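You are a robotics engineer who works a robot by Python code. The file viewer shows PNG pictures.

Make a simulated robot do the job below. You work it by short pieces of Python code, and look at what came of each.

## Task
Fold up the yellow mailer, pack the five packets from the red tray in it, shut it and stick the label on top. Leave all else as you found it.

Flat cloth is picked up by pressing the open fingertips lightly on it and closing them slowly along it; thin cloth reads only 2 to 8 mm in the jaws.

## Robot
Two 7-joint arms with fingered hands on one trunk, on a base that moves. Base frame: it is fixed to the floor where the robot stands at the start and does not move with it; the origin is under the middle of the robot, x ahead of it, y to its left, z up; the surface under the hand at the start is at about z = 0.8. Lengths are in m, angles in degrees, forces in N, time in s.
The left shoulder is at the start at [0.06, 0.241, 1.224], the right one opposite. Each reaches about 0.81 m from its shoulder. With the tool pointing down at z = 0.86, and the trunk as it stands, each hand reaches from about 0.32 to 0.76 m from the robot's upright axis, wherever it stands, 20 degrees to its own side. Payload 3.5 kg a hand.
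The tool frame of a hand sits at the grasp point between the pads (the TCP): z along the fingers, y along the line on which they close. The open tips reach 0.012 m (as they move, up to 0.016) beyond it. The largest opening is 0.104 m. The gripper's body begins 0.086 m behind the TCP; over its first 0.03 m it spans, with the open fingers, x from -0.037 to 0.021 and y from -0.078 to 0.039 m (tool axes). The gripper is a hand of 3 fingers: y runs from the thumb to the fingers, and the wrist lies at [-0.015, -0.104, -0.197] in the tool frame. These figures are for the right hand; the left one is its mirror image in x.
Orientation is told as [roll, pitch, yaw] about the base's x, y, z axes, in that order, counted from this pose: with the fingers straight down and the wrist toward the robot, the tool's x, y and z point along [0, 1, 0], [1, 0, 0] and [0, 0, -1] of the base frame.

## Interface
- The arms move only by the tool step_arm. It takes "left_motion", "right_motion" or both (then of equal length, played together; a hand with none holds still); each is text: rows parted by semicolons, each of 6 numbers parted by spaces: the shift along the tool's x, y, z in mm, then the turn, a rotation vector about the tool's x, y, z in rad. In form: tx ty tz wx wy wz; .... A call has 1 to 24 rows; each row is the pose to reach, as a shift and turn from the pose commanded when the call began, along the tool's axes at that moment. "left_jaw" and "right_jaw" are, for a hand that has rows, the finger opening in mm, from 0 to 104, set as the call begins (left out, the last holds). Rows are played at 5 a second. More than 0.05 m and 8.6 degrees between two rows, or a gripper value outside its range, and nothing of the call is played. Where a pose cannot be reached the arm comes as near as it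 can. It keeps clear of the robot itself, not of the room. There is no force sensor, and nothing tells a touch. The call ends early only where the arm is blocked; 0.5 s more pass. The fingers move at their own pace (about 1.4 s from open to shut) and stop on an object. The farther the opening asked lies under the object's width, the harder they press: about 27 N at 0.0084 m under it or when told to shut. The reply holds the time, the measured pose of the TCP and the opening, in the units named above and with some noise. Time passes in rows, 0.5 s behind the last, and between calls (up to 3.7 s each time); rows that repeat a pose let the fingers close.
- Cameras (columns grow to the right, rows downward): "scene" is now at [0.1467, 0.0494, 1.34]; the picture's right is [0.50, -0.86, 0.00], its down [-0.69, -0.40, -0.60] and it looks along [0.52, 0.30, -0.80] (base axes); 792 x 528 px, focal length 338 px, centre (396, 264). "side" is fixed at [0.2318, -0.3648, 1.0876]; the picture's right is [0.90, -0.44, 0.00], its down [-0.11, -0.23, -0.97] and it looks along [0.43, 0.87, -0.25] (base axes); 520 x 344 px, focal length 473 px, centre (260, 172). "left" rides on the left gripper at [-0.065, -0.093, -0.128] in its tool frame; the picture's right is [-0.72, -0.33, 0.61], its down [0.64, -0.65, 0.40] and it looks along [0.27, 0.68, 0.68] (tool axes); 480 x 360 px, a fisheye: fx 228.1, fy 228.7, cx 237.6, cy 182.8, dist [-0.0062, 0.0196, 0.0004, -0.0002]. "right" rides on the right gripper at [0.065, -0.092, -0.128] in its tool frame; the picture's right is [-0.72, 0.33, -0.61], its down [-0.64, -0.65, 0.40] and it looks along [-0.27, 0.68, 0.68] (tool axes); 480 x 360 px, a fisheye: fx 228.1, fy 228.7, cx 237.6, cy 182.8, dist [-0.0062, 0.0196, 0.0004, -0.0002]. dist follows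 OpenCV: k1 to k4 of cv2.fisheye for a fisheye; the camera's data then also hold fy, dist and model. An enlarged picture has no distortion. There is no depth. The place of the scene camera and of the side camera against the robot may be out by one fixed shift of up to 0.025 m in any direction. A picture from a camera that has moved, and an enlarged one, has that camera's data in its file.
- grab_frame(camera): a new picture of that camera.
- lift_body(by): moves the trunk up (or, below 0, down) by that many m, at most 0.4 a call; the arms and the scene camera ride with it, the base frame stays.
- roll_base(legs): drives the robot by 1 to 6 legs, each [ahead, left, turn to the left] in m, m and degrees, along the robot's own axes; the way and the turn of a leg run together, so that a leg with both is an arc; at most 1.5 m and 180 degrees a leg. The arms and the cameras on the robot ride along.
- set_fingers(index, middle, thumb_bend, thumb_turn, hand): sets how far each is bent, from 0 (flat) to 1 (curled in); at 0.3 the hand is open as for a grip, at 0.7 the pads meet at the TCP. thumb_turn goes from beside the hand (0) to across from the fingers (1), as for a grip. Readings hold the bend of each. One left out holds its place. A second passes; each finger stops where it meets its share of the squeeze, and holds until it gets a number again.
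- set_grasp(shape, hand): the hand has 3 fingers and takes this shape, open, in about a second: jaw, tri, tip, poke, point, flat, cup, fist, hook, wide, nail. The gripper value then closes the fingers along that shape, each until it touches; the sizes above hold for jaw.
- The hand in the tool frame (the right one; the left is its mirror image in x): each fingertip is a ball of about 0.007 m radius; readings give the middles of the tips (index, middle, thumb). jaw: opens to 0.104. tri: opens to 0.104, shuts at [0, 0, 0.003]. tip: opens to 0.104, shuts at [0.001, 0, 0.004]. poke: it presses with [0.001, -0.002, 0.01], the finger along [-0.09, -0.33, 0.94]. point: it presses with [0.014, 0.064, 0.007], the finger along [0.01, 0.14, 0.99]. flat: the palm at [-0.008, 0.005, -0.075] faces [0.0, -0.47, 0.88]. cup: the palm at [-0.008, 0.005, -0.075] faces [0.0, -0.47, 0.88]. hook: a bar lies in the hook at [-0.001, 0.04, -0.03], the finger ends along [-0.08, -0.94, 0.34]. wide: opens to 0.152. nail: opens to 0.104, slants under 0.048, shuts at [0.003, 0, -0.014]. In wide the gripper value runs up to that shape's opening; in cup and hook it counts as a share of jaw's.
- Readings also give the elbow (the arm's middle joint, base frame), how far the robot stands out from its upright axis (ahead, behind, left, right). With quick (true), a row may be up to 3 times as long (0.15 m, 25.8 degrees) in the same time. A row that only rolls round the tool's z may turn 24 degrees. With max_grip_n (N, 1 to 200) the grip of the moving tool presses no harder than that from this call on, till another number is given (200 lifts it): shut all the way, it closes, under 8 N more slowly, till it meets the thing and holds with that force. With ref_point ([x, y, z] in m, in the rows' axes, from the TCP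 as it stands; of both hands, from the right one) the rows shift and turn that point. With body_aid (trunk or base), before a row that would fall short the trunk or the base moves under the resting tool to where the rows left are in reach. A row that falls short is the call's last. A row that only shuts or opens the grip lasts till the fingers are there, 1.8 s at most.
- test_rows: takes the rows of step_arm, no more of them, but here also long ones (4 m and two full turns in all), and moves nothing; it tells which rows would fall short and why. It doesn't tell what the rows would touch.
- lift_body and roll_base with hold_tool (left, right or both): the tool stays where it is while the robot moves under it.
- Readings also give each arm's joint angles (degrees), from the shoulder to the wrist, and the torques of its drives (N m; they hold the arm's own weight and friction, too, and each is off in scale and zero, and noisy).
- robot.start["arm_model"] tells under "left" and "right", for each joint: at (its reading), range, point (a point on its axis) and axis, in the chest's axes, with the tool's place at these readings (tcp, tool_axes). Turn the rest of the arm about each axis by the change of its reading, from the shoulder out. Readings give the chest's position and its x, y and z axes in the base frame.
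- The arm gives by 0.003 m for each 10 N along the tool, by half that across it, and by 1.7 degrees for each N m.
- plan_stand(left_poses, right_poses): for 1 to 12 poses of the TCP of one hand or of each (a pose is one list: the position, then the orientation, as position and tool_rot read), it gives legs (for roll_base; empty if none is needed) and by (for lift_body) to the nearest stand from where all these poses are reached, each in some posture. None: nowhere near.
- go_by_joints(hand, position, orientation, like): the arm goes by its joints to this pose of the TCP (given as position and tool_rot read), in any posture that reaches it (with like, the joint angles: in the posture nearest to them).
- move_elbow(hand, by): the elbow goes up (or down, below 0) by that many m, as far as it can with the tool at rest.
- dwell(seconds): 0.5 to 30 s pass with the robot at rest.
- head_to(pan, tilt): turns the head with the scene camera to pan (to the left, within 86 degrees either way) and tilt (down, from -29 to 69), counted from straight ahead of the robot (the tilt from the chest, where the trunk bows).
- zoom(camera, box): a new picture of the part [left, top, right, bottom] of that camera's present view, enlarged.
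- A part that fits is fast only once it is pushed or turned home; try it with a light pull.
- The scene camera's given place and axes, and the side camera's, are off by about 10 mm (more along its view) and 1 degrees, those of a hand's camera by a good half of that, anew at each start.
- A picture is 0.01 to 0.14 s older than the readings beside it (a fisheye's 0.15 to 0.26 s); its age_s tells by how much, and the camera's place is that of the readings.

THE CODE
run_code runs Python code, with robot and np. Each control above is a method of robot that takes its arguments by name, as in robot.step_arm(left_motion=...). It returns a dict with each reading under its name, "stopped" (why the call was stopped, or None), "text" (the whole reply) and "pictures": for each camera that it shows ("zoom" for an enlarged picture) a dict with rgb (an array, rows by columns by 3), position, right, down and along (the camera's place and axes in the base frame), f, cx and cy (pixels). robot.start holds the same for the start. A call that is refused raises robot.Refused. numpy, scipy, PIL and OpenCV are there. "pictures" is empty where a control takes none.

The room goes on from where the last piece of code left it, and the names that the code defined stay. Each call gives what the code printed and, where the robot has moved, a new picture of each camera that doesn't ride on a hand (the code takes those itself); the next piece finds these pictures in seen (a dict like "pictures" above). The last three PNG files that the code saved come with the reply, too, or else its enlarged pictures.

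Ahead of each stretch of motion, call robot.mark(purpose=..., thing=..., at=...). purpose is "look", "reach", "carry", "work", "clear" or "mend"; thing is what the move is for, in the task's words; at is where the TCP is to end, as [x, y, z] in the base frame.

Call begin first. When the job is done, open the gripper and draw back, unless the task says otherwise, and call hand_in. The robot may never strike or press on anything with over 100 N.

Request:
begin()

```text
The code runs in /workdir/runs/start0.
t: 0.0
left_position: [0.3153, 0.4029, 0.9895]
left_tool_rot: [-0.1, 0.1, -0.1]
left_gripper_width: 0.1036
left_shape: jaw
left_bend: [0.3, 0.3, 0.3, 0.97]
left_fingertips: [[-0.0062, 0.058, 0.0029], [0.0107, 0.0586, 0.0048], [0.0008, -0.059, 0.0023]]
left_joint angles: [-24.5, 44.8, 47.1, 143.8, 59.4, -87.6, 15.1]
left_joint torques: [1.07, 6.44, 4.11, 2.11, -0.05, 0.55, -0.02]
left_elbow: [-0.0256, 0.4696, 1.0421]
right_position: [0.567, -0.0139, 0.9875]
right_tool_rot: [0.0, 0.1, 0.0]
right_gripper_width: 0.1036
right_shape: jaw
right_bend: [0.3, 0.3, 0.3, 0.97]
right_fingertips: [[0.0066, 0.0578, 0.0029], [-0.0109, 0.0597, 0.0037], [0.0, -0.0591, 0.002]]
right_joint angles: [72.3, 10.8, -65.3, 88.5, 30.5, -91.8, 62.6]
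right_joint torques: [16.12, -0.71, 5.03, 2.92, -0.49, 0.33, 0.22]
right_elbow: [0.3421, -0.2693, 1.1108]
trunk travel left (down, up): [-0.32, 0.434]
robot x, y, heading: [0.0002, -0.0022, -0.1]
stands out: [0.643, 0.24, 0.54, 0.34]
chest position: [0.0404, 0.0004, 1.2251]
chest axes: [[0.9937, 0.0, -0.112], [0.0, 1.0, 0.0], [0.112, 0.0, 0.9937]]
head pan, tilt: [30.3, 53.1]
at 0 s; pictures: scene, side
```

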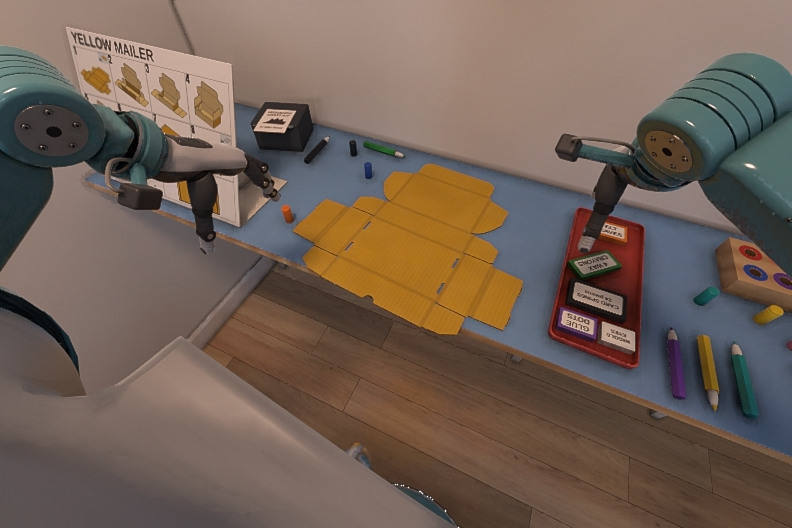

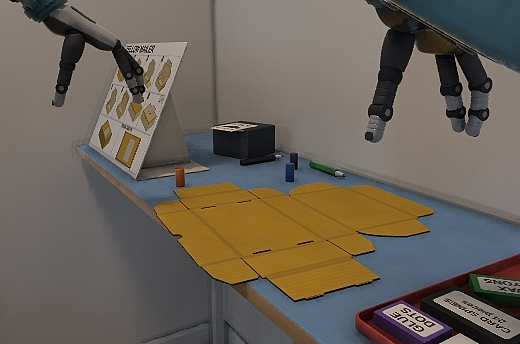

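```python
from PIL import Image
import numpy as np, json
print(robot.start.keys())
print(json.dumps(robot.start['arm_model'],default=str))
for c,p in robot.start['pictures'].items():
    print(c,{k:v for k,v in p.items() if k!='rgb'})
def save(p,n): Image.fromarray(np.asarray(p['rgb']).astype('uint8')).save(n)
r=robot.zoom(camera='scene',box=[50,20,290,240]); save(r['pictures']['zoom'],'a.png'); print(r['pictures']['zoom']['rgb'].shape)
r=robot.zoom(camera='scene',box=[280,150,540,345]); save(r['pictures']['zoom'],'b.png'); zb=r['pictures']['zoom']
r=robot.zoom(camera='side',box=[80,30,240,190]); save(r['pictures']['zoom'],'c.png')
```

```text
dict_keys(['stopped', 'text', 't', 'left_position', 'left_tool_rot', 'left_gripper_width', 'left_shape', 'left_bend', 'left_fingertips', 'left_joint angles', 'left_joint torques', 'left_elbow', 'right_position', 'right_tool_rot', 'right_gripper_width', 'right_shape', 'right_bend', 'right_fingertips', 'right_joint angles', 'right_joint torques', 'right_elbow', 'trunk travel left (down, up)', 'robot x, y, heading', 'stands out', 'chest position', 'chest axes', 'head pan, tilt', 'pictures', 'arm_model'])
{"left": {"at": [-24.53, 44.75, 47.12, 143.81, 59.4, -87.56, 15.15], "range": [[-66.0, 170.0], [-23.0, 147.0], [-147.0, 147.0], [2.0, 144.0], [-164.0, 164.0], [-115.0, 115.0], [-172.0, 172.0]], "point": [[0.02, 0.1735, 0.0], [0.02, 0.2405, 0.0], [-0.0067, 0.3042, -0.0585], [-0.045, 0.4678, -0.1895], [0.0344, 0.4686, -0.1398], [0.1725, 0.4192, -0.0202], [0.2103, 0.4191, -0.0602]], "axis": [[0.0, -1.0, 0.0], [0.9098, 0.0, -0.4151], [0.2948, -0.704, 0.6461], [0.4678, -0.4832, -0.74], [-0.7299, 0.261, -0.6318], [-0.1909, -0.9653, -0.1782], [-0.6868, 0.0017, 0.7268]], "slides": [false, false, false, false, false, false, false], "tcp": [0.2982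, 0.4037, -0.2046], "tool_axes": [[0.001, 1.0, -0.0013], [0.9938, -0.0009, 0.1111], [0.1111, -0.0014, -0.9938]]}, "right": {"at": [72.32, 10.8, -65.28, 88.54, 30.52, -91.84, 62.58], "range": [[-66.0, 170.0], [-23.0, 147.0], [-147.0, 147.0], [2.0, 144.0], [-164.0, 164.0], [-115.0, 115.0], [-172.0, 172.0]], "point": [[0.02, -0.1735, 0.0], [0.02, -0.2405, 0.0], [0.1047, -0.2575, -0.027], [0.3106, -0.2714, -0.08], [0.3651, -0.1984, -0.0586], [0.4243, -0.0304, 0.0055], [0.4621, -0.0305, -0.0344]], "axis": [[0.0, -1.0, 0.0], [-0.3037, 0.0, -0.9528], [0.9359, -0.1873, -0.2983], [0.2012, -0.4107, 0.8893], [0.3128, 0.8872, 0.339], [0.6448, -0.4605, 0.6101], [0.6871, -0.0008, -0.7266]], "slides": [false, false, false, false, false, false, false], "tcp": [0.5501, -0.0155, -0.1788], "tool_axes": [[0.0005, 1.0, -0.0006], [0.9938, -0.0004, 0.1114], [0.1114, -0.0007, -0.9938]]}}
scene {'position': array([0.1467, 0.0494, 1.34  ]), 'right': array([ 0.504 , -0.8637,  0.    ]), 'down': array([-0.6911, -0.4033, -0.5998]), 'along': array([ 0.5181,  0.3023, -0.8001]), 'f': 337.7, 'cx': 396.0, 'cy': 264.0, 'age_s': 0.052}
right {'position': array([0.4756, 0.0519, 1.1156]), 'right': array([ 0.3261, -0.7199,  0.6127]), 'down': array([-0.6537, -0.64  , -0.4039]), 'along': array([ 0.6829, -0.2689, -0.6793]), 'f': 228.1, 'cx': 237.6, 'cy': 182.8, 'fy': 228.7, 'dist': array([-0.0062,  0.0196,  0.0004, -0.0002]), 'model': 'fisheye', 'age_s': 0.234}
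left {'position': array([0.2219, 0.3388, 1.1171]), 'right': array([-0.3277, -0.7189, -0.6129]), 'down': array([-0.652 ,  0.6415, -0.4039]), 'along': array([ 0.6837,  0.2673, -0.6791]), 'f': 228.1, 'cx': 237.6, 'cy': 182.8, 'fy': 228.7, 'dist': array([-0.0062,  0.0196,  0.0004, -0.0002]), 'model': 'fisheye', 'age_s': 0.215}
side {'position': array([ 0.2318, -0.3648,  1.0876]), 'right': array([ 0.8961, -0.4439,  0.    ]), 'down': array([-0.1118, -0.2258, -0.9677]), 'along': array([ 0.4296,  0.8672, -0.2519]), 'f': 472.6, 'cx': 260.0, 'cy': 172.0, 'age_s': 0.077}
(528, 792, 3)
at 0 s; pictures: a.png, b.png, c.png
```

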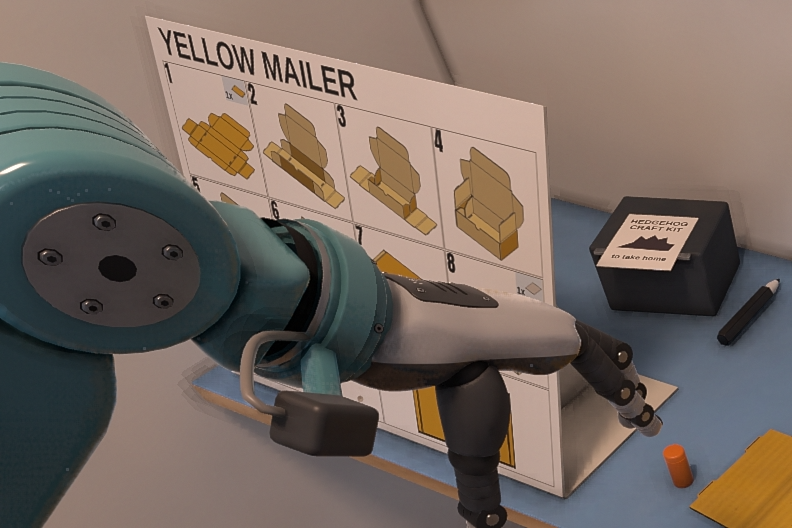

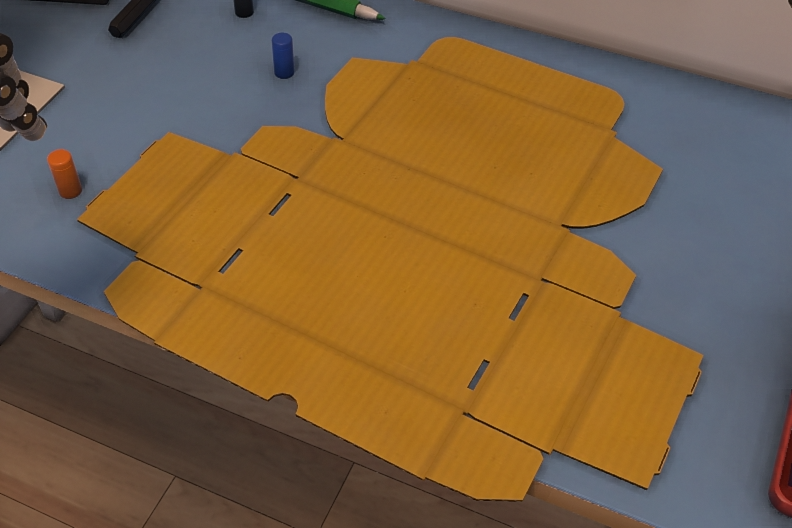

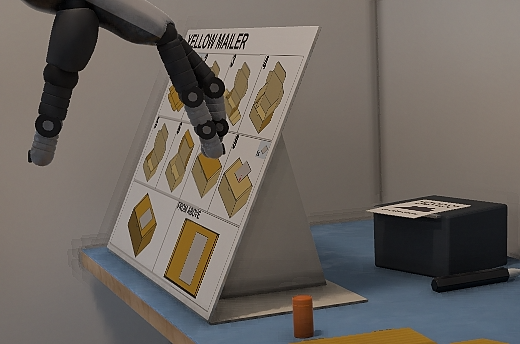

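```python
r=robot.zoom(camera='scene',box=[72,50,232,157]); save(r['pictures']['zoom'],'a.png')
L=robot.grab_frame(camera='left')['pictures']['left']; R=robot.grab_frame(camera='right')['pictures']['right']
Image.fromarray(np.hstack([L['rgb'],R['rgb']]).astype('uint8')).resize((1920,720),Image.LANCZOS).save('b.png')
r=robot.zoom(camera='side',box=[85,85,185,180]); save(r['pictures']['zoom'],'c.png')
```

```text
at 0 s; pictures: a.png, b.png, c.png
```

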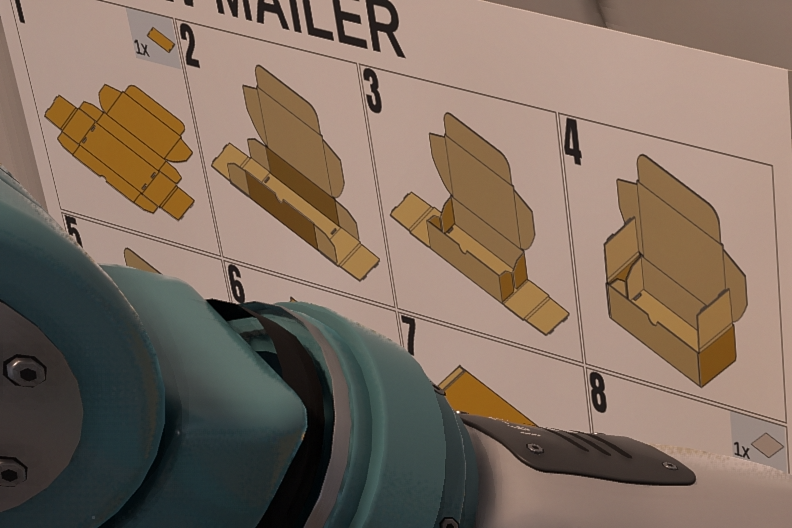

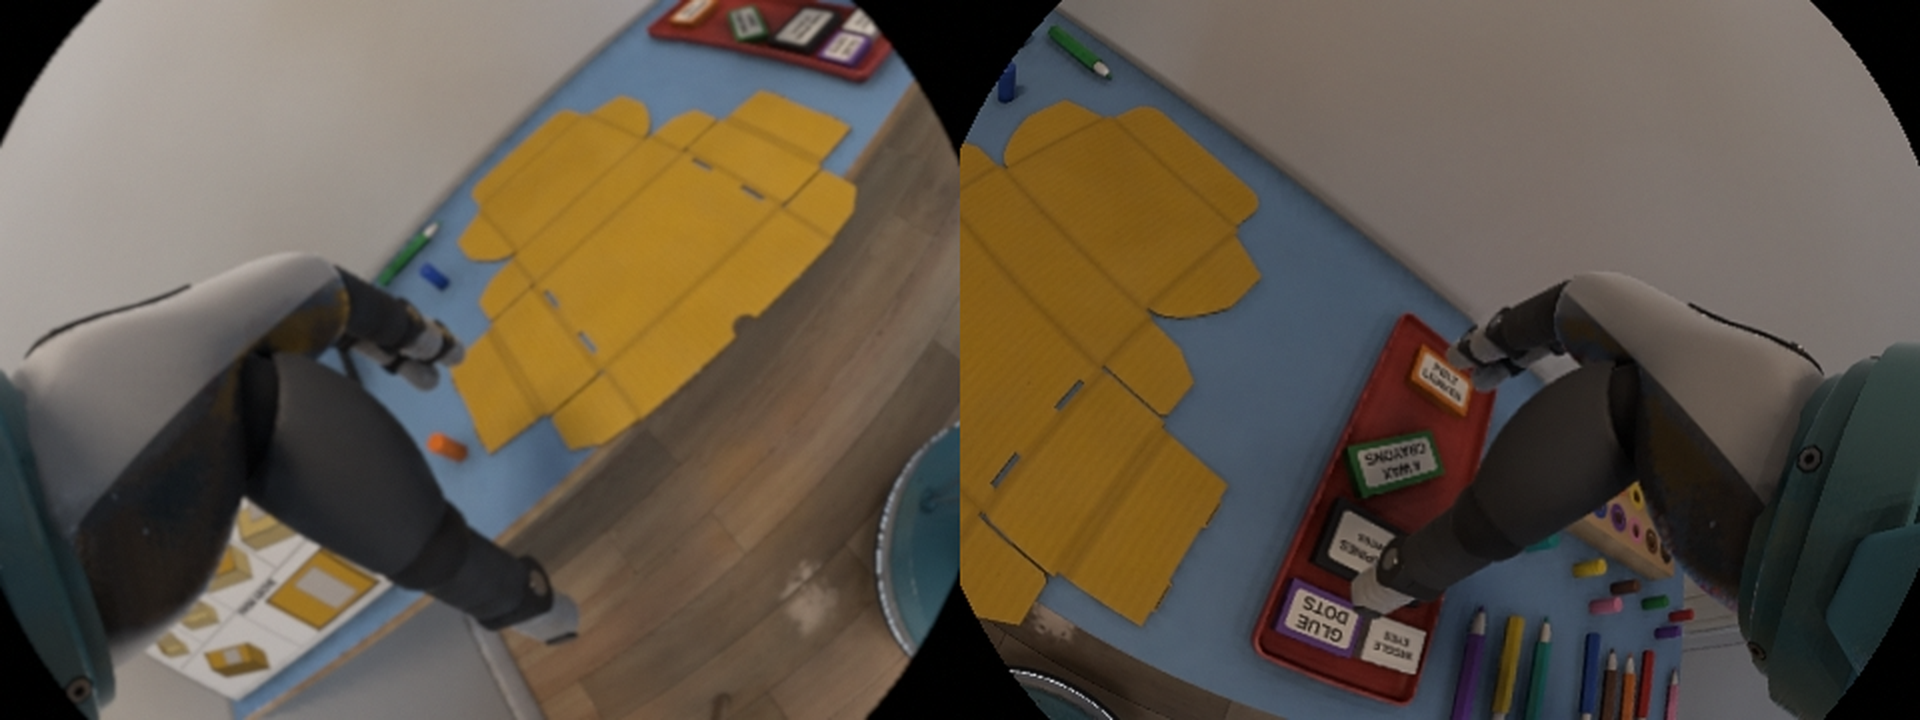

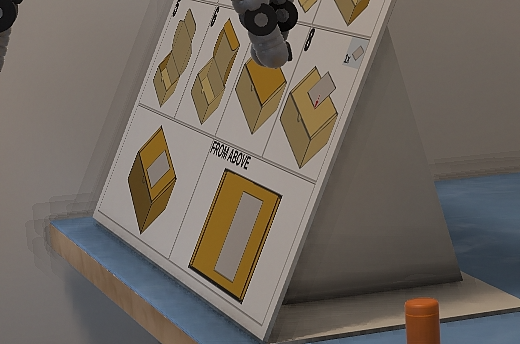

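```python
import cv2
def Z(cam,box,n=None):
    p=robot.zoom(camera=cam,box=box)['pictures']['zoom']
    if n: save(p,n)
    return p
p=Z('side',[85,85,185,180])
src=np.float32([[170,-2],[392,8],[268,340],[96,217]])
p2=Z('side',[80,35,200,180]); save(p2,'x.png')
p=Z('side',[100,85,170,135],'a.png')
p=Z('scene',[240,90,330,160],'b.png')
p=Z('scene',[520,195,700,380],'c.png')
```

```text
at 0 s; pictures: a.png, b.png, c.png
```

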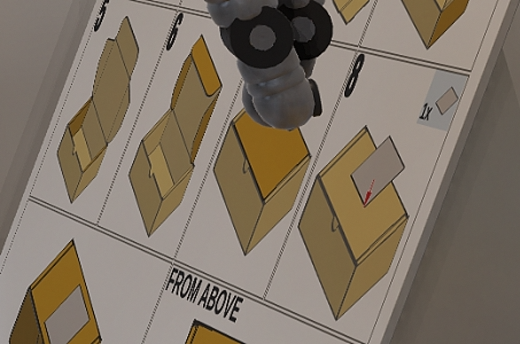

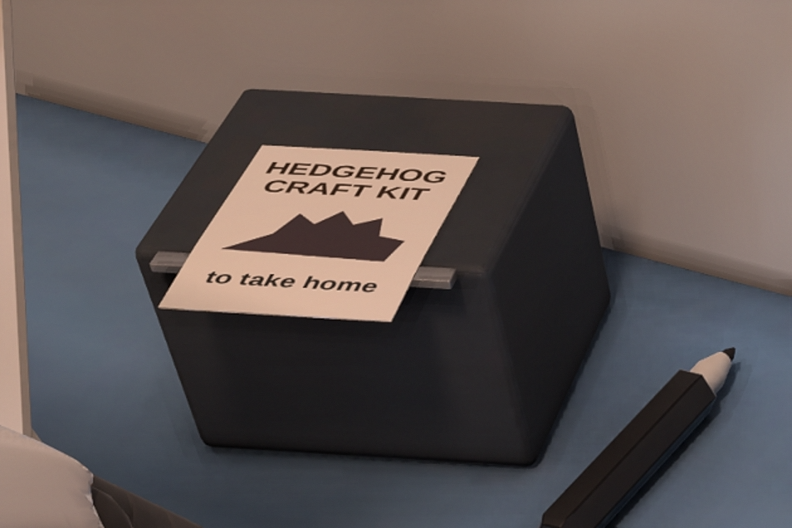

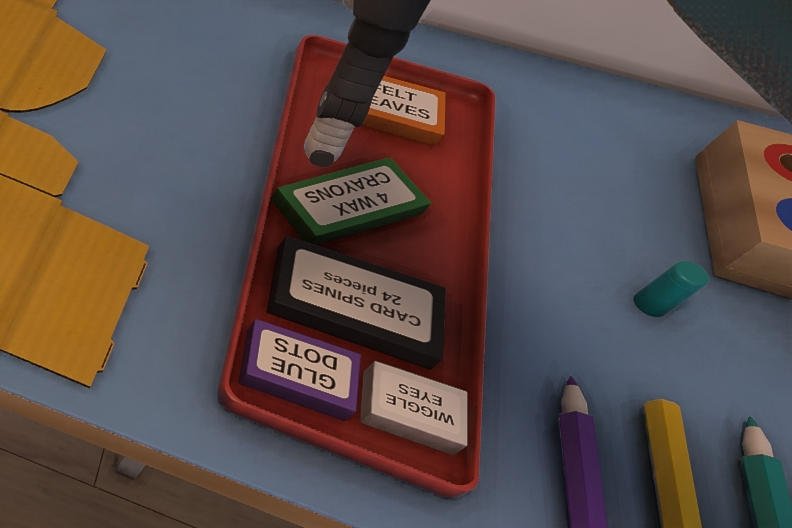

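```python
def ray(p,u,v):
    x=(u-p['cx'])/p['f']; y=(v-p['cy'])/p.get('fy',p['f'])
    if p.get('model')=='fisheye':
        td=np.hypot(x,y); th=td; k=p['dist']
        for _ in range(20):
            th=td/(1+k[0]*th**2+k[1]*th**4+k[2]*th**6+k[3]*th**8)
        s=np.tan(th)/td if td>1e-9 else 1
        x*=s;y*=s
    d=np.array(p['right'])*x+np.array(p['down'])*y+np.array(p['along'])
    return np.array(p['position']),d/np.linalg.norm(d)
def onz(p,u,v,z):
    o,d=ray(p,u,v); return o+d*(z-o[2])/d[2]
def proj(p,X):
    X=np.asarray(X,float); d=X-np.array(p['position'])
    x=d@np.array(p['right']); y=d@np.array(p['down']); z=d@np.array(p['along'])
    if p.get('model')=='fisheye':
        r=np.hypot(x,y); th=np.arctan2(r,z); k=p['dist']
        td=th*(1+k[0]*th**2+k[1]*th**4+k[2]*th**6+k[3]*th**8); s=td/np.maximum(r,1e-9)
        return np.stack([p['cx']+p['f']*x*s,p['cy']+p['fy']*y*s],-1)
    return np.stack([p['cx']+p['f']*x/z,p['cy']+p['f']*y/z],-1)
def tri(obs):
    A=np.zeros((3,3));b=np.zeros(3);rs=[]
    for p,u,v in obs:
        o,d=ray(p,u,v);M=np.eye(3)-np.outer(d,d);A+=M;b+=M@o;rs.append((o,M))
    X=np.linalg.solve(A,b); return X,[round(float(np.linalg.norm(M@(X-o))),4) for o,M in rs]
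def ortho(p,z,x0,x1,y0,y1,res=0.0005,grid=0.05):
    xs=np.arange(x1,x0,-res); ys=np.arange(y1,y0,-res)
    X,Y=np.meshgrid(xs,ys,indexing='ij'); uv=proj(p,np.stack([X,Y,np.full_like(X,z)],-1)).astype('float32')
    im=cv2.remap(np.asarray(p['rgb']).astype('uint8'),uv[...,0],uv[...,1],cv2.INTER_CUBIC)
    if grid:
        for gx in np.arange(np.ceil(x0/grid)*grid,x1,grid):
            r=int(round((x1-gx)/res)); cv2.line(im,(0,r),(12,r),(255,255,255),1); cv2.putText(im,'%.2f'%gx,(14,r+4),0,0.4,(255,255,255),1)
        for gy in np.arange(np.ceil(y0/grid)*grid,y1,grid):
            c=int(round((y1-gy)/res)); cv2.line(im,(c,0),(c,12),(255,255,255),1); cv2.putText(im,'%.2f'%gy,(c-14,24),0,0.4,(255,255,255),1)
    return im
SC0=robot.grab_frame(camera='scene')['pictures']['scene']; SD0=robot.grab_frame(camera='side')['pictures']['side']
ZB=Z('scene',[280,150,540,345]); ZS=Z('side',[145,150,445,345],'c.png')
L0=L;R0=R
Image.fromarray(ortho(ZB,0.8,0.3,0.75,0.0,0.6)).save('a.png')
Image.fromarray(np.vstack([np.hstack([ortho(p,0.8,0.3,0.75,0.0,0.6,0.001) for p in ps]) for ps in [(ZB,ZS),(L0,R0)]])).save('b.png')
```

```text
Traceback (most recent call last):
  File "code4", line 38, in <module>
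    ZB=Z('scene',[280,150,540,345]); ZS=Z('side',[145,150,445,345],'c.png')
                                        ~^^^^^^^^^^^^^^^^^^^^^^^^^^^^^^^^^^
  File "code3", line 3, in Z
    p=robot.zoom(camera=cam,box=box)['pictures']['zoom']
      ~~~~~~~~~~^^^^^^^^^^^^^^^^^^^^
Refused: 345 is not a number from 0 to 344
at 0 s; pictures: 016_zoom.png
```

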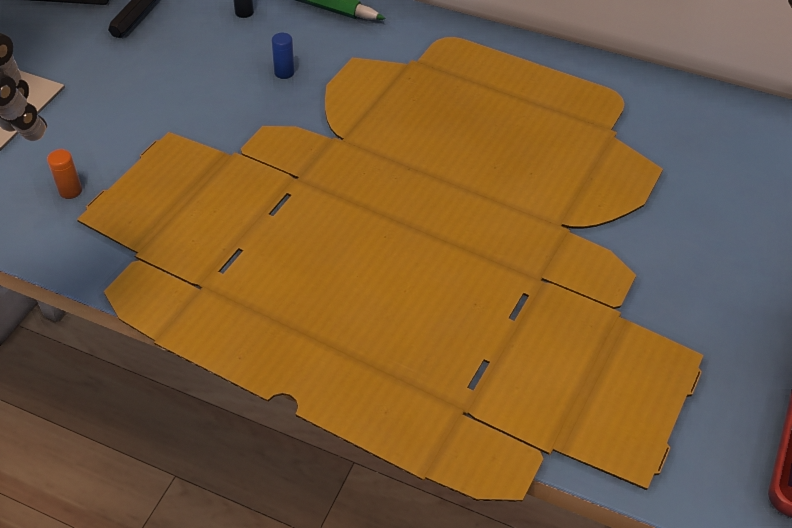

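```python
ZS=Z('side',[145,146,445,344],'c.png')
L0=L;R0=R
Image.fromarray(ortho(ZB,0.8,0.3,0.75,0.0,0.6)).save('a.png')
Image.fromarray(np.vstack([np.hstack([ortho(p,0.8,0.3,0.75,0.0,0.6,0.001) for p in ps]) for ps in [(ZB,ZS),(L0,R0)]])).save('b.png')
```

```text
at 0 s; pictures: c.png, a.png, b.png
```

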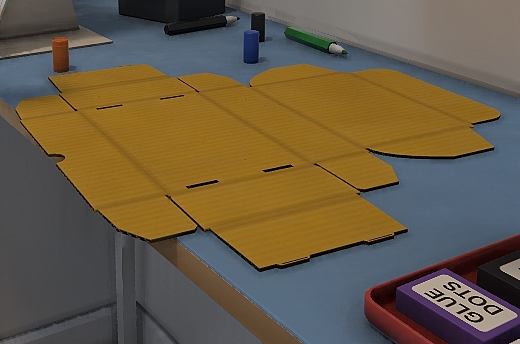

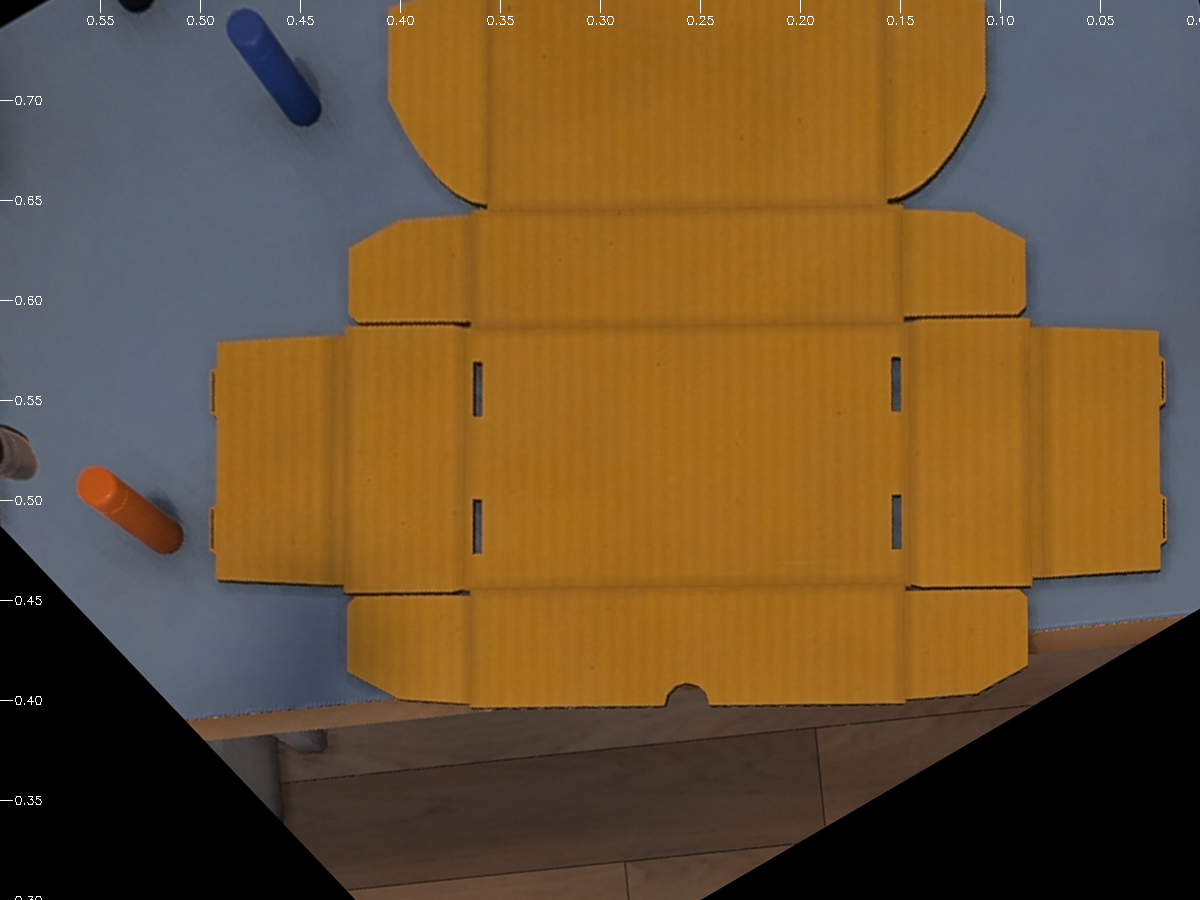

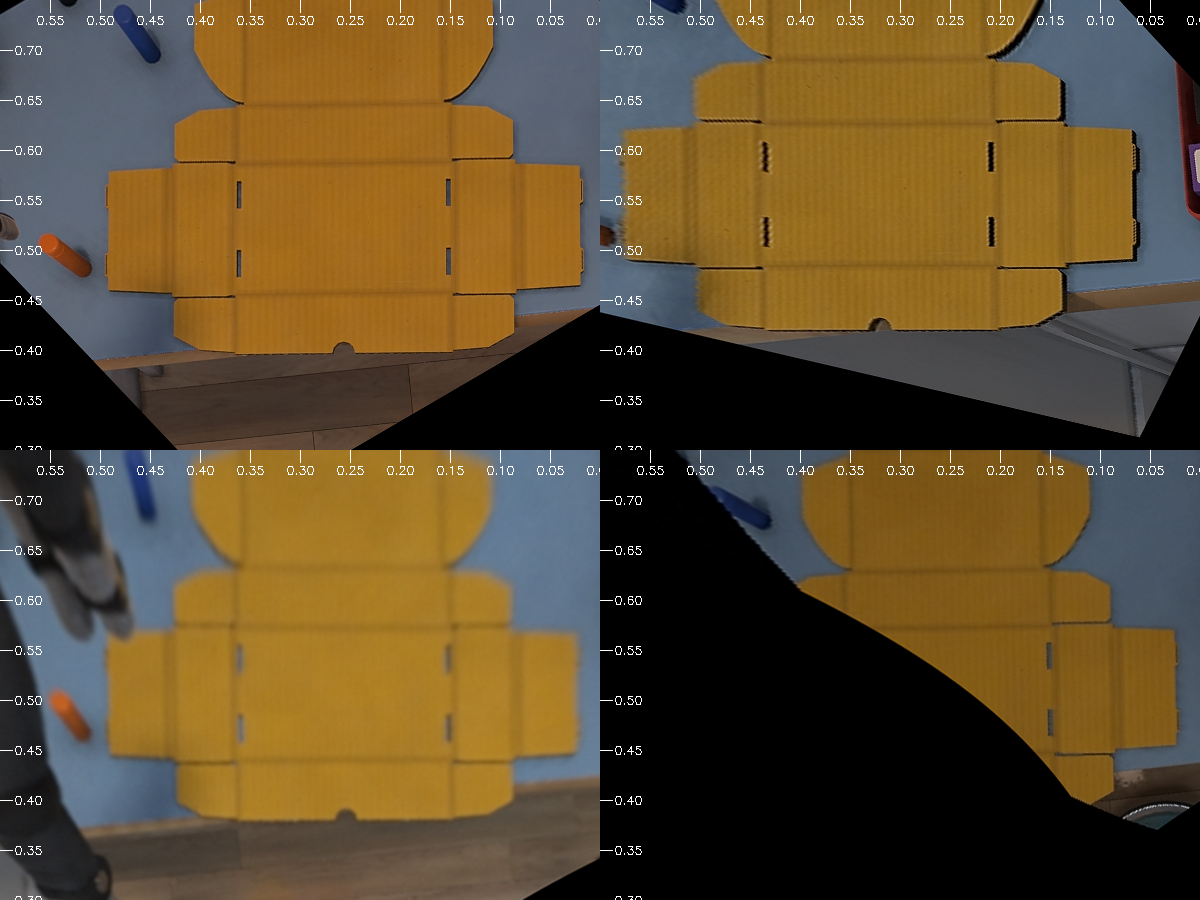

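```python
def up(p,s): return cv2.resize(np.asarray(p['rgb']).astype('uint8'),None,fx=s,fy=s,interpolation=cv2.INTER_CUBIC)
def tile(ims,nc):
    h=max(i.shape[0] for i in ims); w=max(i.shape[1] for i in ims)
    nr=(len(ims)+nc-1)//nc; o=np.zeros((h*nr,w*nc,3),'uint8')
    for k,i in enumerate(ims): o[(k//nc)*h:(k//nc)*h+i.shape[0],(k%nc)*w:(k%nc)*w+i.shape[1]]=i
    return o
def sv(a,n): Image.fromarray(np.asarray(a).astype('uint8')).save(n)
zs=[Z('side',b) for b in ([280,255,390,315],[200,240,300,306],[350,195,440,255],[148,175,248,241])]
sv(tile([up(p,1.5) for p in zs],2),'a.png')
zf=[Z('side',[350,70,500,160]),Z('side',[40,50,160,130]),Z('scene',[180,160,300,260]),Z('scene',[550,190,640,260])]
sv(tile([up(p,1.5 if i<2 else 1) for i,p in enumerate(zf)],2),'b.png')
```

```text
at 0 s; pictures: a.png, b.png
```

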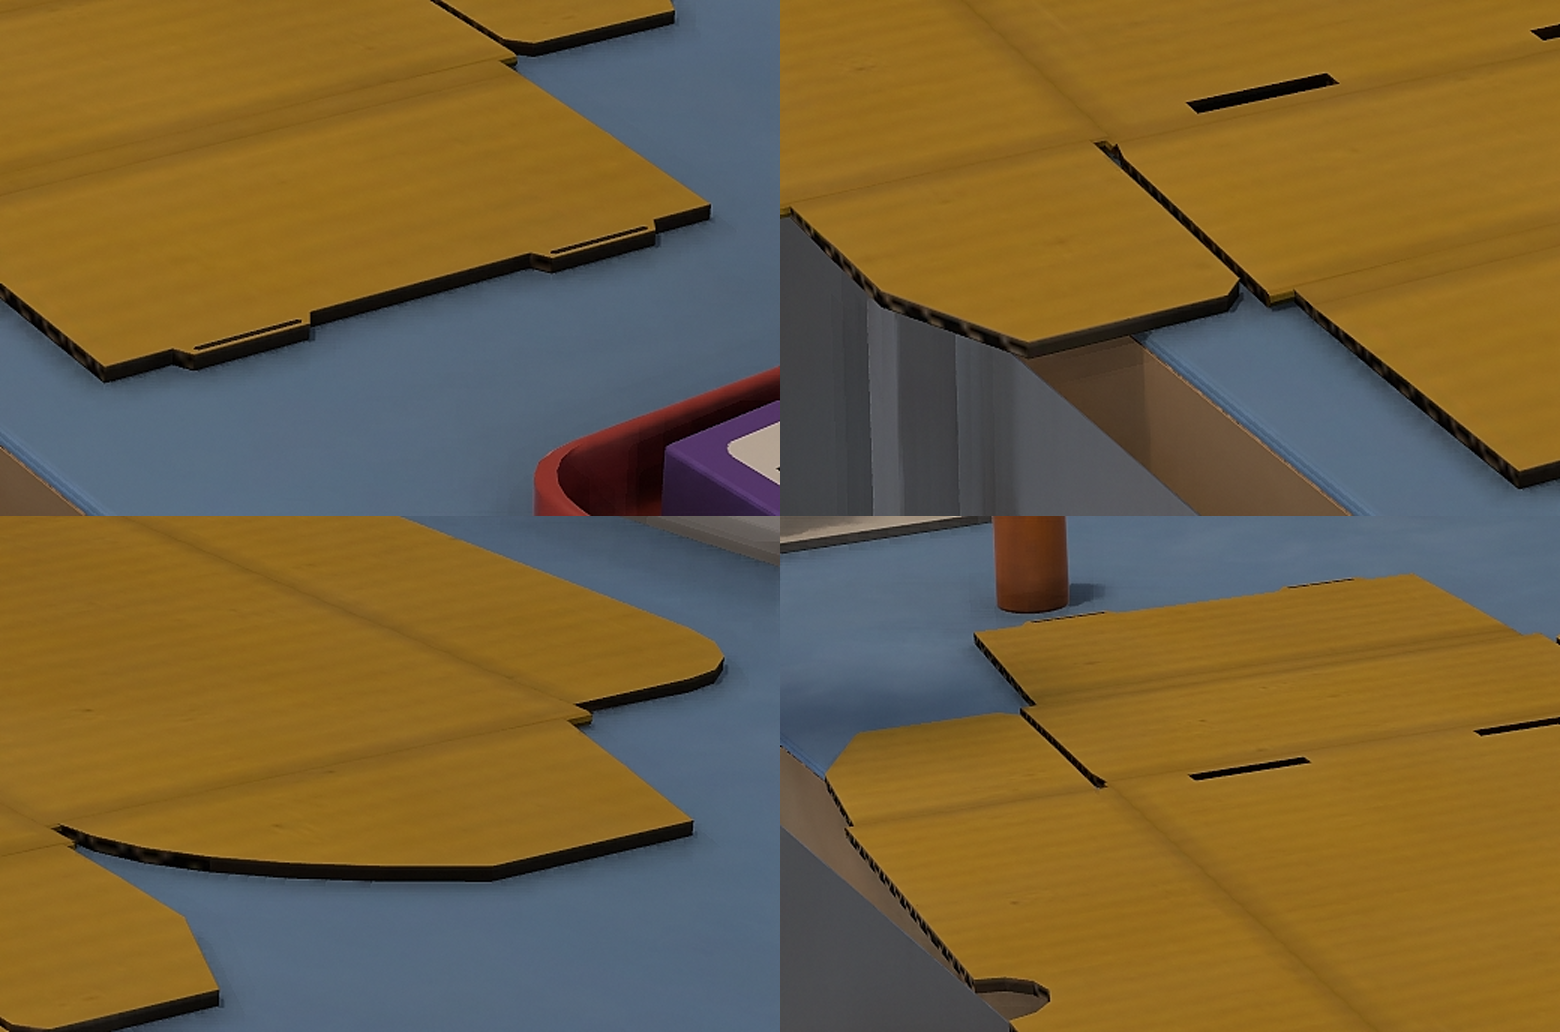

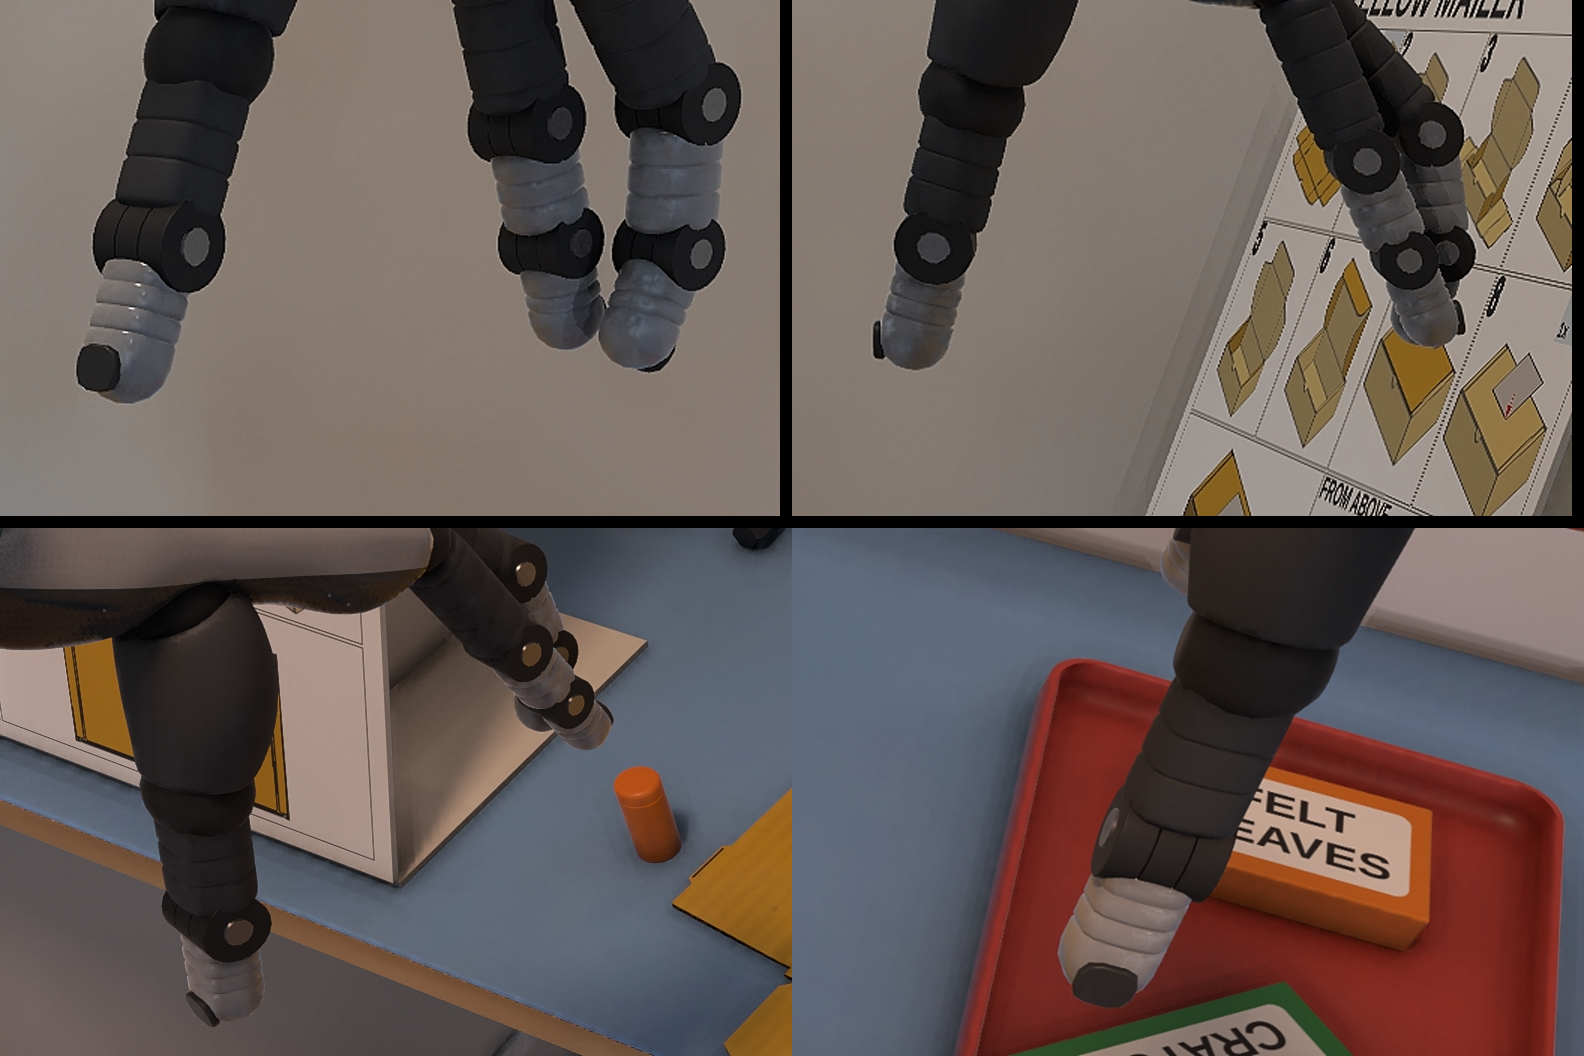

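```python
from scipy.spatial.transform import Rotation as Rot
from scipy.optimize import least_squares
R00=np.array([[0,1,0],[1,0,0],[0,0,-1.]]).T
def Rtool(rpy): return Rot.from_euler('xyz',rpy,degrees=True).as_matrix()@R00
def rpy_of(Rm): return Rot.from_matrix(Rm@R00.T).as_euler('xyz',degrees=True)
st=robot.start
def tips(r,h): return np.array(r[h+'_position'])+np.array(r[h+'_fingertips'])@Rtool(r[h+'_tool_rot']).T
tl=tips(st,'left'); tr=tips(st,'right')
def yel(im):
    im=im.astype('float32'); y=(im[...,0]-im[...,2]); return np.clip(y/np.percentile(y,85),0,0.8)
ZB2=Z('scene',[280,150,540,345])
res=0.0005; X0,X1,Y0,Y1=0.3,0.95,-0.05,0.65
def o_(p): return ortho(p,0.8,X0,X1,Y0,Y1,res,0)
def px(x,y): return np.array([(Y1-y)/res,(X1-x)/res])
def xy(c,r): return np.array([X1-r*res,Y1-c*res])
O={'sc':o_(ZB2),'sd':o_(ZS),'L':o_(L0),'R':o_(R0)}
P={'sc':ZB2,'sd':ZS,'L':L0,'R':R0}
feats=[(0.555,0.361),(0.487,0.361),(0.558,0.152),(0.489,0.152),(0.403,0.256),(0.465,0.02),(0.585,0.021),(0.46,0.491),(0.578,0.491),(0.63,0.087),(0.625,0.425),(0.42,0.087),(0.415,0.426),(0.648,0.152),(0.646,0.36),(0.765,0.107),(0.76,0.406),(0.82,0.16),(0.815,0.355)]
def pred(k,f):
    f=np.array(f)
    if k=='L': return f+[-0.015,0]
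    if k=='R': return f+[-0.014,-0.001-0.03*(f[1]-0.15)]
    if k=='sd': return np.array([0.505+(f[0]-0.476)*1.09,0.209+(f[1]-0.152)*1.085])
obs=[]
Ys={k:yel(v) for k,v in O.items()}
for i,f in enumerate(feats):
    c=np.round(px(*f)).astype(int); obs.append((i,'sc',proj(ZB2,[*xy(*c),0.8])))
    for k in ['sd','L','R']:
        s=1.085 if k=='sd' else 1
        w=36
        T=cv2.warpAffine(Ys['sc'],np.array([[s,0,w-s*c[0]],[0,s,w-s*c[1]]]),(2*w+1,2*w+1))
        q=np.round(px(*pred(k,f))).astype(int); m=18
        S=Ys[k][q[1]-w-m:q[1]+w+m+1,q[0]-w-m:q[0]+w+m+1]
        if (O[k][q[1]-w:q[1]+w,q[0]-w:q[0]+w].sum(2)==0).any(): continue
        M=cv2.matchTemplate(S,cv2.GaussianBlur(T,(0,0),1.5),cv2.TM_CCOEFF_NORMED); _,mx,_,l=cv2.minMaxLoc(M)
        g=xy(q[0]+l[0]-m,q[1]+l[1]-m)
        print(i,k,round(mx,2),np.round(g-f,4),end=' | ')
        if mx>0.8: obs.append((i,k,proj(P[k],[*g,0.8])))
    print()
sv(ortho(SC0,0.8,0.3,0.95,-0.35,0.9,0.001),'a.png')
```

```text
0 sd 0.95 [0.0385 0.074 ] | Traceback (most recent call last):
  File "code7", line 31, in <module>
    T=cv2.warpAffine(Ys['sc'],np.array([[s,0,w-s*c[0]],[0,s,w-s*c[1]]]),(2*w+1,2*w+1))
cv2.error: OpenCV(4.12.0) /io/opencv/modules/imgproc/src/imgwarp.cpp:2729: error: (-215:Assertion failed) (M0.type() == CV_32F || M0.type() == CV_64F) && M0.rows == 2 && M0.cols == 3 in function 'warpAffine'
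at 0 s; pictures: 026_zoom.png
```

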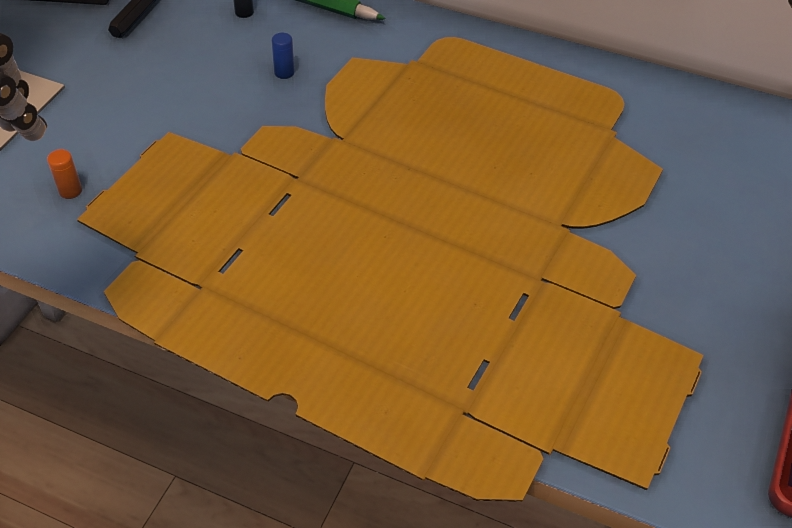

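```python
obs=[]
for i,f in enumerate(feats):
    c=np.round(px(*f)).astype(int); obs.append((i,'sc',proj(ZB2,[*xy(*c),0.8])))
    for k in ['sd','L','R']:
        s=1.085 if k=='sd' else 1.0
        w=36
        T=cv2.warpAffine(Ys['sc'],np.array([[s,0,w-s*c[0]],[0,s,w-s*c[1]]],float),(2*w+1,2*w+1))
        q=np.round(px(*pred(k,f))).astype(int); m=18
        S=Ys[k][q[1]-w-m:q[1]+w+m+1,q[0]-w-m:q[0]+w+m+1]
        if S.shape!=(2*(w+m)+1,)*2 or (O[k][q[1]-w:q[1]+w,q[0]-w:q[0]+w].sum(2)==0).mean()>0.02: continue
        M=cv2.matchTemplate(S,cv2.GaussianBlur(T,(0,0),1.5),cv2.TM_CCOEFF_NORMED); _,mx,_,l=cv2.minMaxLoc(M)
        g=xy(q[0]+l[0]-m,q[1]+l[1]-m)
        print(i,k,round(mx,2),np.round(g-f,4),end=' | ')
        if mx>0.8: obs.append((i,k,proj(P[k],[*g,0.8])))
    print()
sv(ortho(SC0,0.8,0.3,0.95,-0.35,0.9,0.001),'a.png')
```

```text
0 sd 0.95 [0.0385 0.074 ] | 0 L 0.9 [-0.015  -0.0005] | 
1 sd 0.95 [0.032 0.073] | 1 L 0.93 [-0.016  -0.0015] | 
2 L 0.9 [-0.017   0.0005] | 2 R 0.99 [-0.0135 -0.001 ] | 
3 L 0.93 [-0.0175  0.0005] | 3 R 1.0 [-0.011 -0.002] | 
4 sd 0.97 [0.0235 0.064 ] | 4 L 0.99 [-0.0175 -0.002 ] | 
5 sd 1.0 [0.0265 0.0475] | 5 L 0.99 [-0.018  0.005] | 5 R 1.0 [-0.0095  0.0045] | 
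6 sd 1.0 [0.036  0.0475] | 6 L 0.98 [-0.019   0.0045] | 6 R 1.0 [-0.014   0.0055] | 
7 sd 0.99 [0.031 0.082] | 7 L 0.99 [-0.0145 -0.0025] | 
8 sd 0.99 [0.041 0.084] | 8 L 0.97 [-0.017   0.0005] | 
9 sd 1.0 [0.041  0.0525] | 9 L 0.98 [-0.017  0.003] | 9 R 1.0 [-0.0155  0.003 ] | 
10 sd 0.99 [0.045  0.0795] | 10 L 0.99 [-0.012  0.   ] | 
11 sd 0.97 [0.023 0.052] | 11 L 0.98 [-0.0185  0.001 ] | 11 R 0.97 [-0.008 -0.   ] | 
12 sd 0.99 [0.026  0.0755] | 12 L 0.99 [-0.0165 -0.004 ] | 
13 sd 0.98 [0.044  0.0575] | 13 L 0.92 [-0.016  0.002] | 13 R 1.0 [-0.016  0.001] | 
14 sd 0.99 [0.046 0.072] | 14 L 0.92 [-0.012  0.001] | 14 R 0.99 [-0.0165 -0.0085] | 
15 L 0.96 [-0.0125  0.004 ] | 15 R 1.0 [-0.018   0.0045] | 
16 sd 0.99 [0.0585 0.0805] | 16 L 0.97 [-0.007  0.001] | 16 R 0.99 [-0.0185 -0.0075] | 
17 L 0.96 [-0.0105  0.003 ] | 17 R 1.0 [-0.02   0.002] | 
18 sd 0.99 [0.0645 0.076 ] | 18 L 0.98 [-0.006   0.0015] | 18 R 0.99 [-0.019  -0.0045] |
at 0 s; pictures: a.png
```

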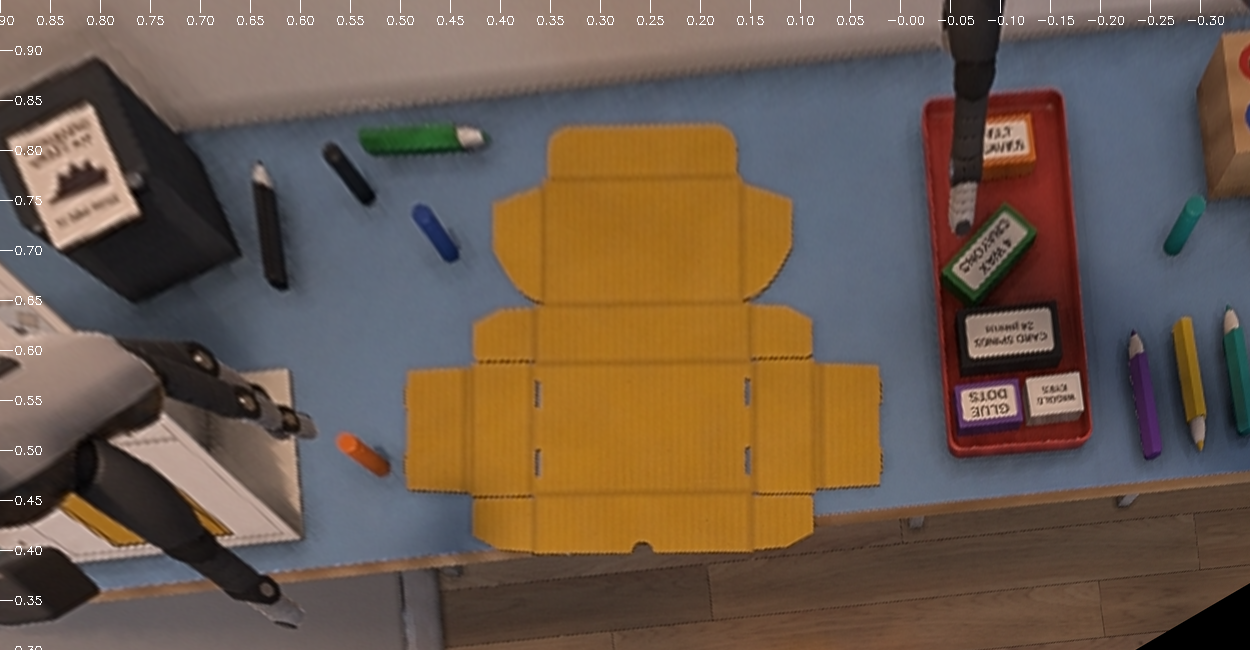

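```python
def corr(p,c):
    # c: shift (3) and rotation (3) in the camera's own axes
    A=np.array([p['right'],p['down'],p['along']]).T
    U,_,Vt=np.linalg.svd(A); A=U@Vt
    q=dict(p); q['position']=np.array(p['position'])+A@c[:3]; B=A@Rot.from_rotvec(c[3:6]).as_matrix()
    q['right'],q['down'],q['along']=B.T; return q
fobs=[('sd',zf[0],tr[2],(126/1.5,367/1.5)),('sd',zf[0],tr[0],(565/1.5,313/1.5)),('sd',zf[0],tr[1],(636/1.5,333/1.5)),
('sd',zf[1],tl[2],(124/1.5,337/1.5)),('sd',zf[1],tl[0],(636/1.5,318/1.5)),
('sc',zf[2],tl[2],(224,460)),('sc',zf[2],tl[0],(585,197)),('sc',zf[2],tl[1],(540,180)),('sc',zf[3],tr[2],(316,429)),
('L',L0,tl[2],(552/2,618/2)),('R',R0,tr[2],((1378-960)/2,590/2)),('L',L0,tl[1],(420/2,372/2)),('L',L0,tl[0],(444/2,348/2))]
cams=['sc','sd','L','R']; nf=len(feats)
def resid(v,show=False):
    C={k:v[6*i:6*i+6] for i,k in enumerate(cams)}; z=v[24]; F=v[25:].reshape(-1,2); out=[]
    Q={k:corr(P[k],C[k]) for k in cams}
    for i,k,uv in obs:
        X=np.array([*F[i],z]); e=(proj(Q[k],X)-uv)/Q[k]['f']*np.linalg.norm(X-Q[k]['position']); out+=list(e/0.0007)
    for k,p,X,uv in fobs:
        q=corr(p,C[k]); e=(proj(q,X)-uv)/q['f']*np.linalg.norm(X-q['position']); out+=list(e/0.001)
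        if show: print(k,np.round(e*1000,1))
    for k in cams:
        s=(0.015,0.015) if k in('sc','sd') else (0.004,0.008)
        out+=list(C[k][:3]/s[0])+list(C[k][3:]/s[1])
    return np.array(out)
v0=np.r_[np.zeros(24),0.803,np.array(feats).ravel()]
sol=least_squares(resid,v0,loss='soft_l1'); v=sol.x; rr=resid(v,True)
CC={k:v[6*i:6*i+6] for i,k in enumerate(cams)}
for k in cams: print(k,np.round(CC[k][:3]*1000,1),np.round(np.degrees(CC[k][3:]),2))
cov=np.linalg.inv(sol.jac.T@sol.jac)
print('z',v[24],np.sqrt(cov[24,24]),np.sqrt(cov[25,25]),np.sqrt(cov[26,26]),'rms',np.sqrt(np.mean(rr**2)))
ZT=v[24]
sv(ortho(corr(ZB2,CC['sc']),ZT,0.35,0.85,0.0,0.55,0.0005,0.05),'a.png')
```

```text
sd [ 0. -1.]
sd [-0.7  0.6]
sd [ 0.6 -0.2]
sd [-0.4 -0.2]
sd [ 0.9 -0. ]
sc [0.1 0.1]
sc [-0.5 -0.5]
sc [ 0.4 -0.4]
sc [ 0.8 -0.3]
L [-1.3 -0.4]
R [-1.7  0.2]
L [1.5 1.2]
L [1.6 0.5]
sc [-11.2  18.8  12.9] [ 0.79  0.25 -0.39]
sd [-12.2  21.6   0.4] [-0.26 -0.55 -0.02]
L [-2.  -1.4 10. ] [ 0.14  0.83 -0.42]
R [ -1.6  -2.4 -11. ] [-0.29  0.27 -0.04]
z 0.8043301244149526 0.0007661458965246059 0.0011444423870555004 0.0011441341546367643 rms 0.6966454454581612
at 0 s; pictures: a.png
```

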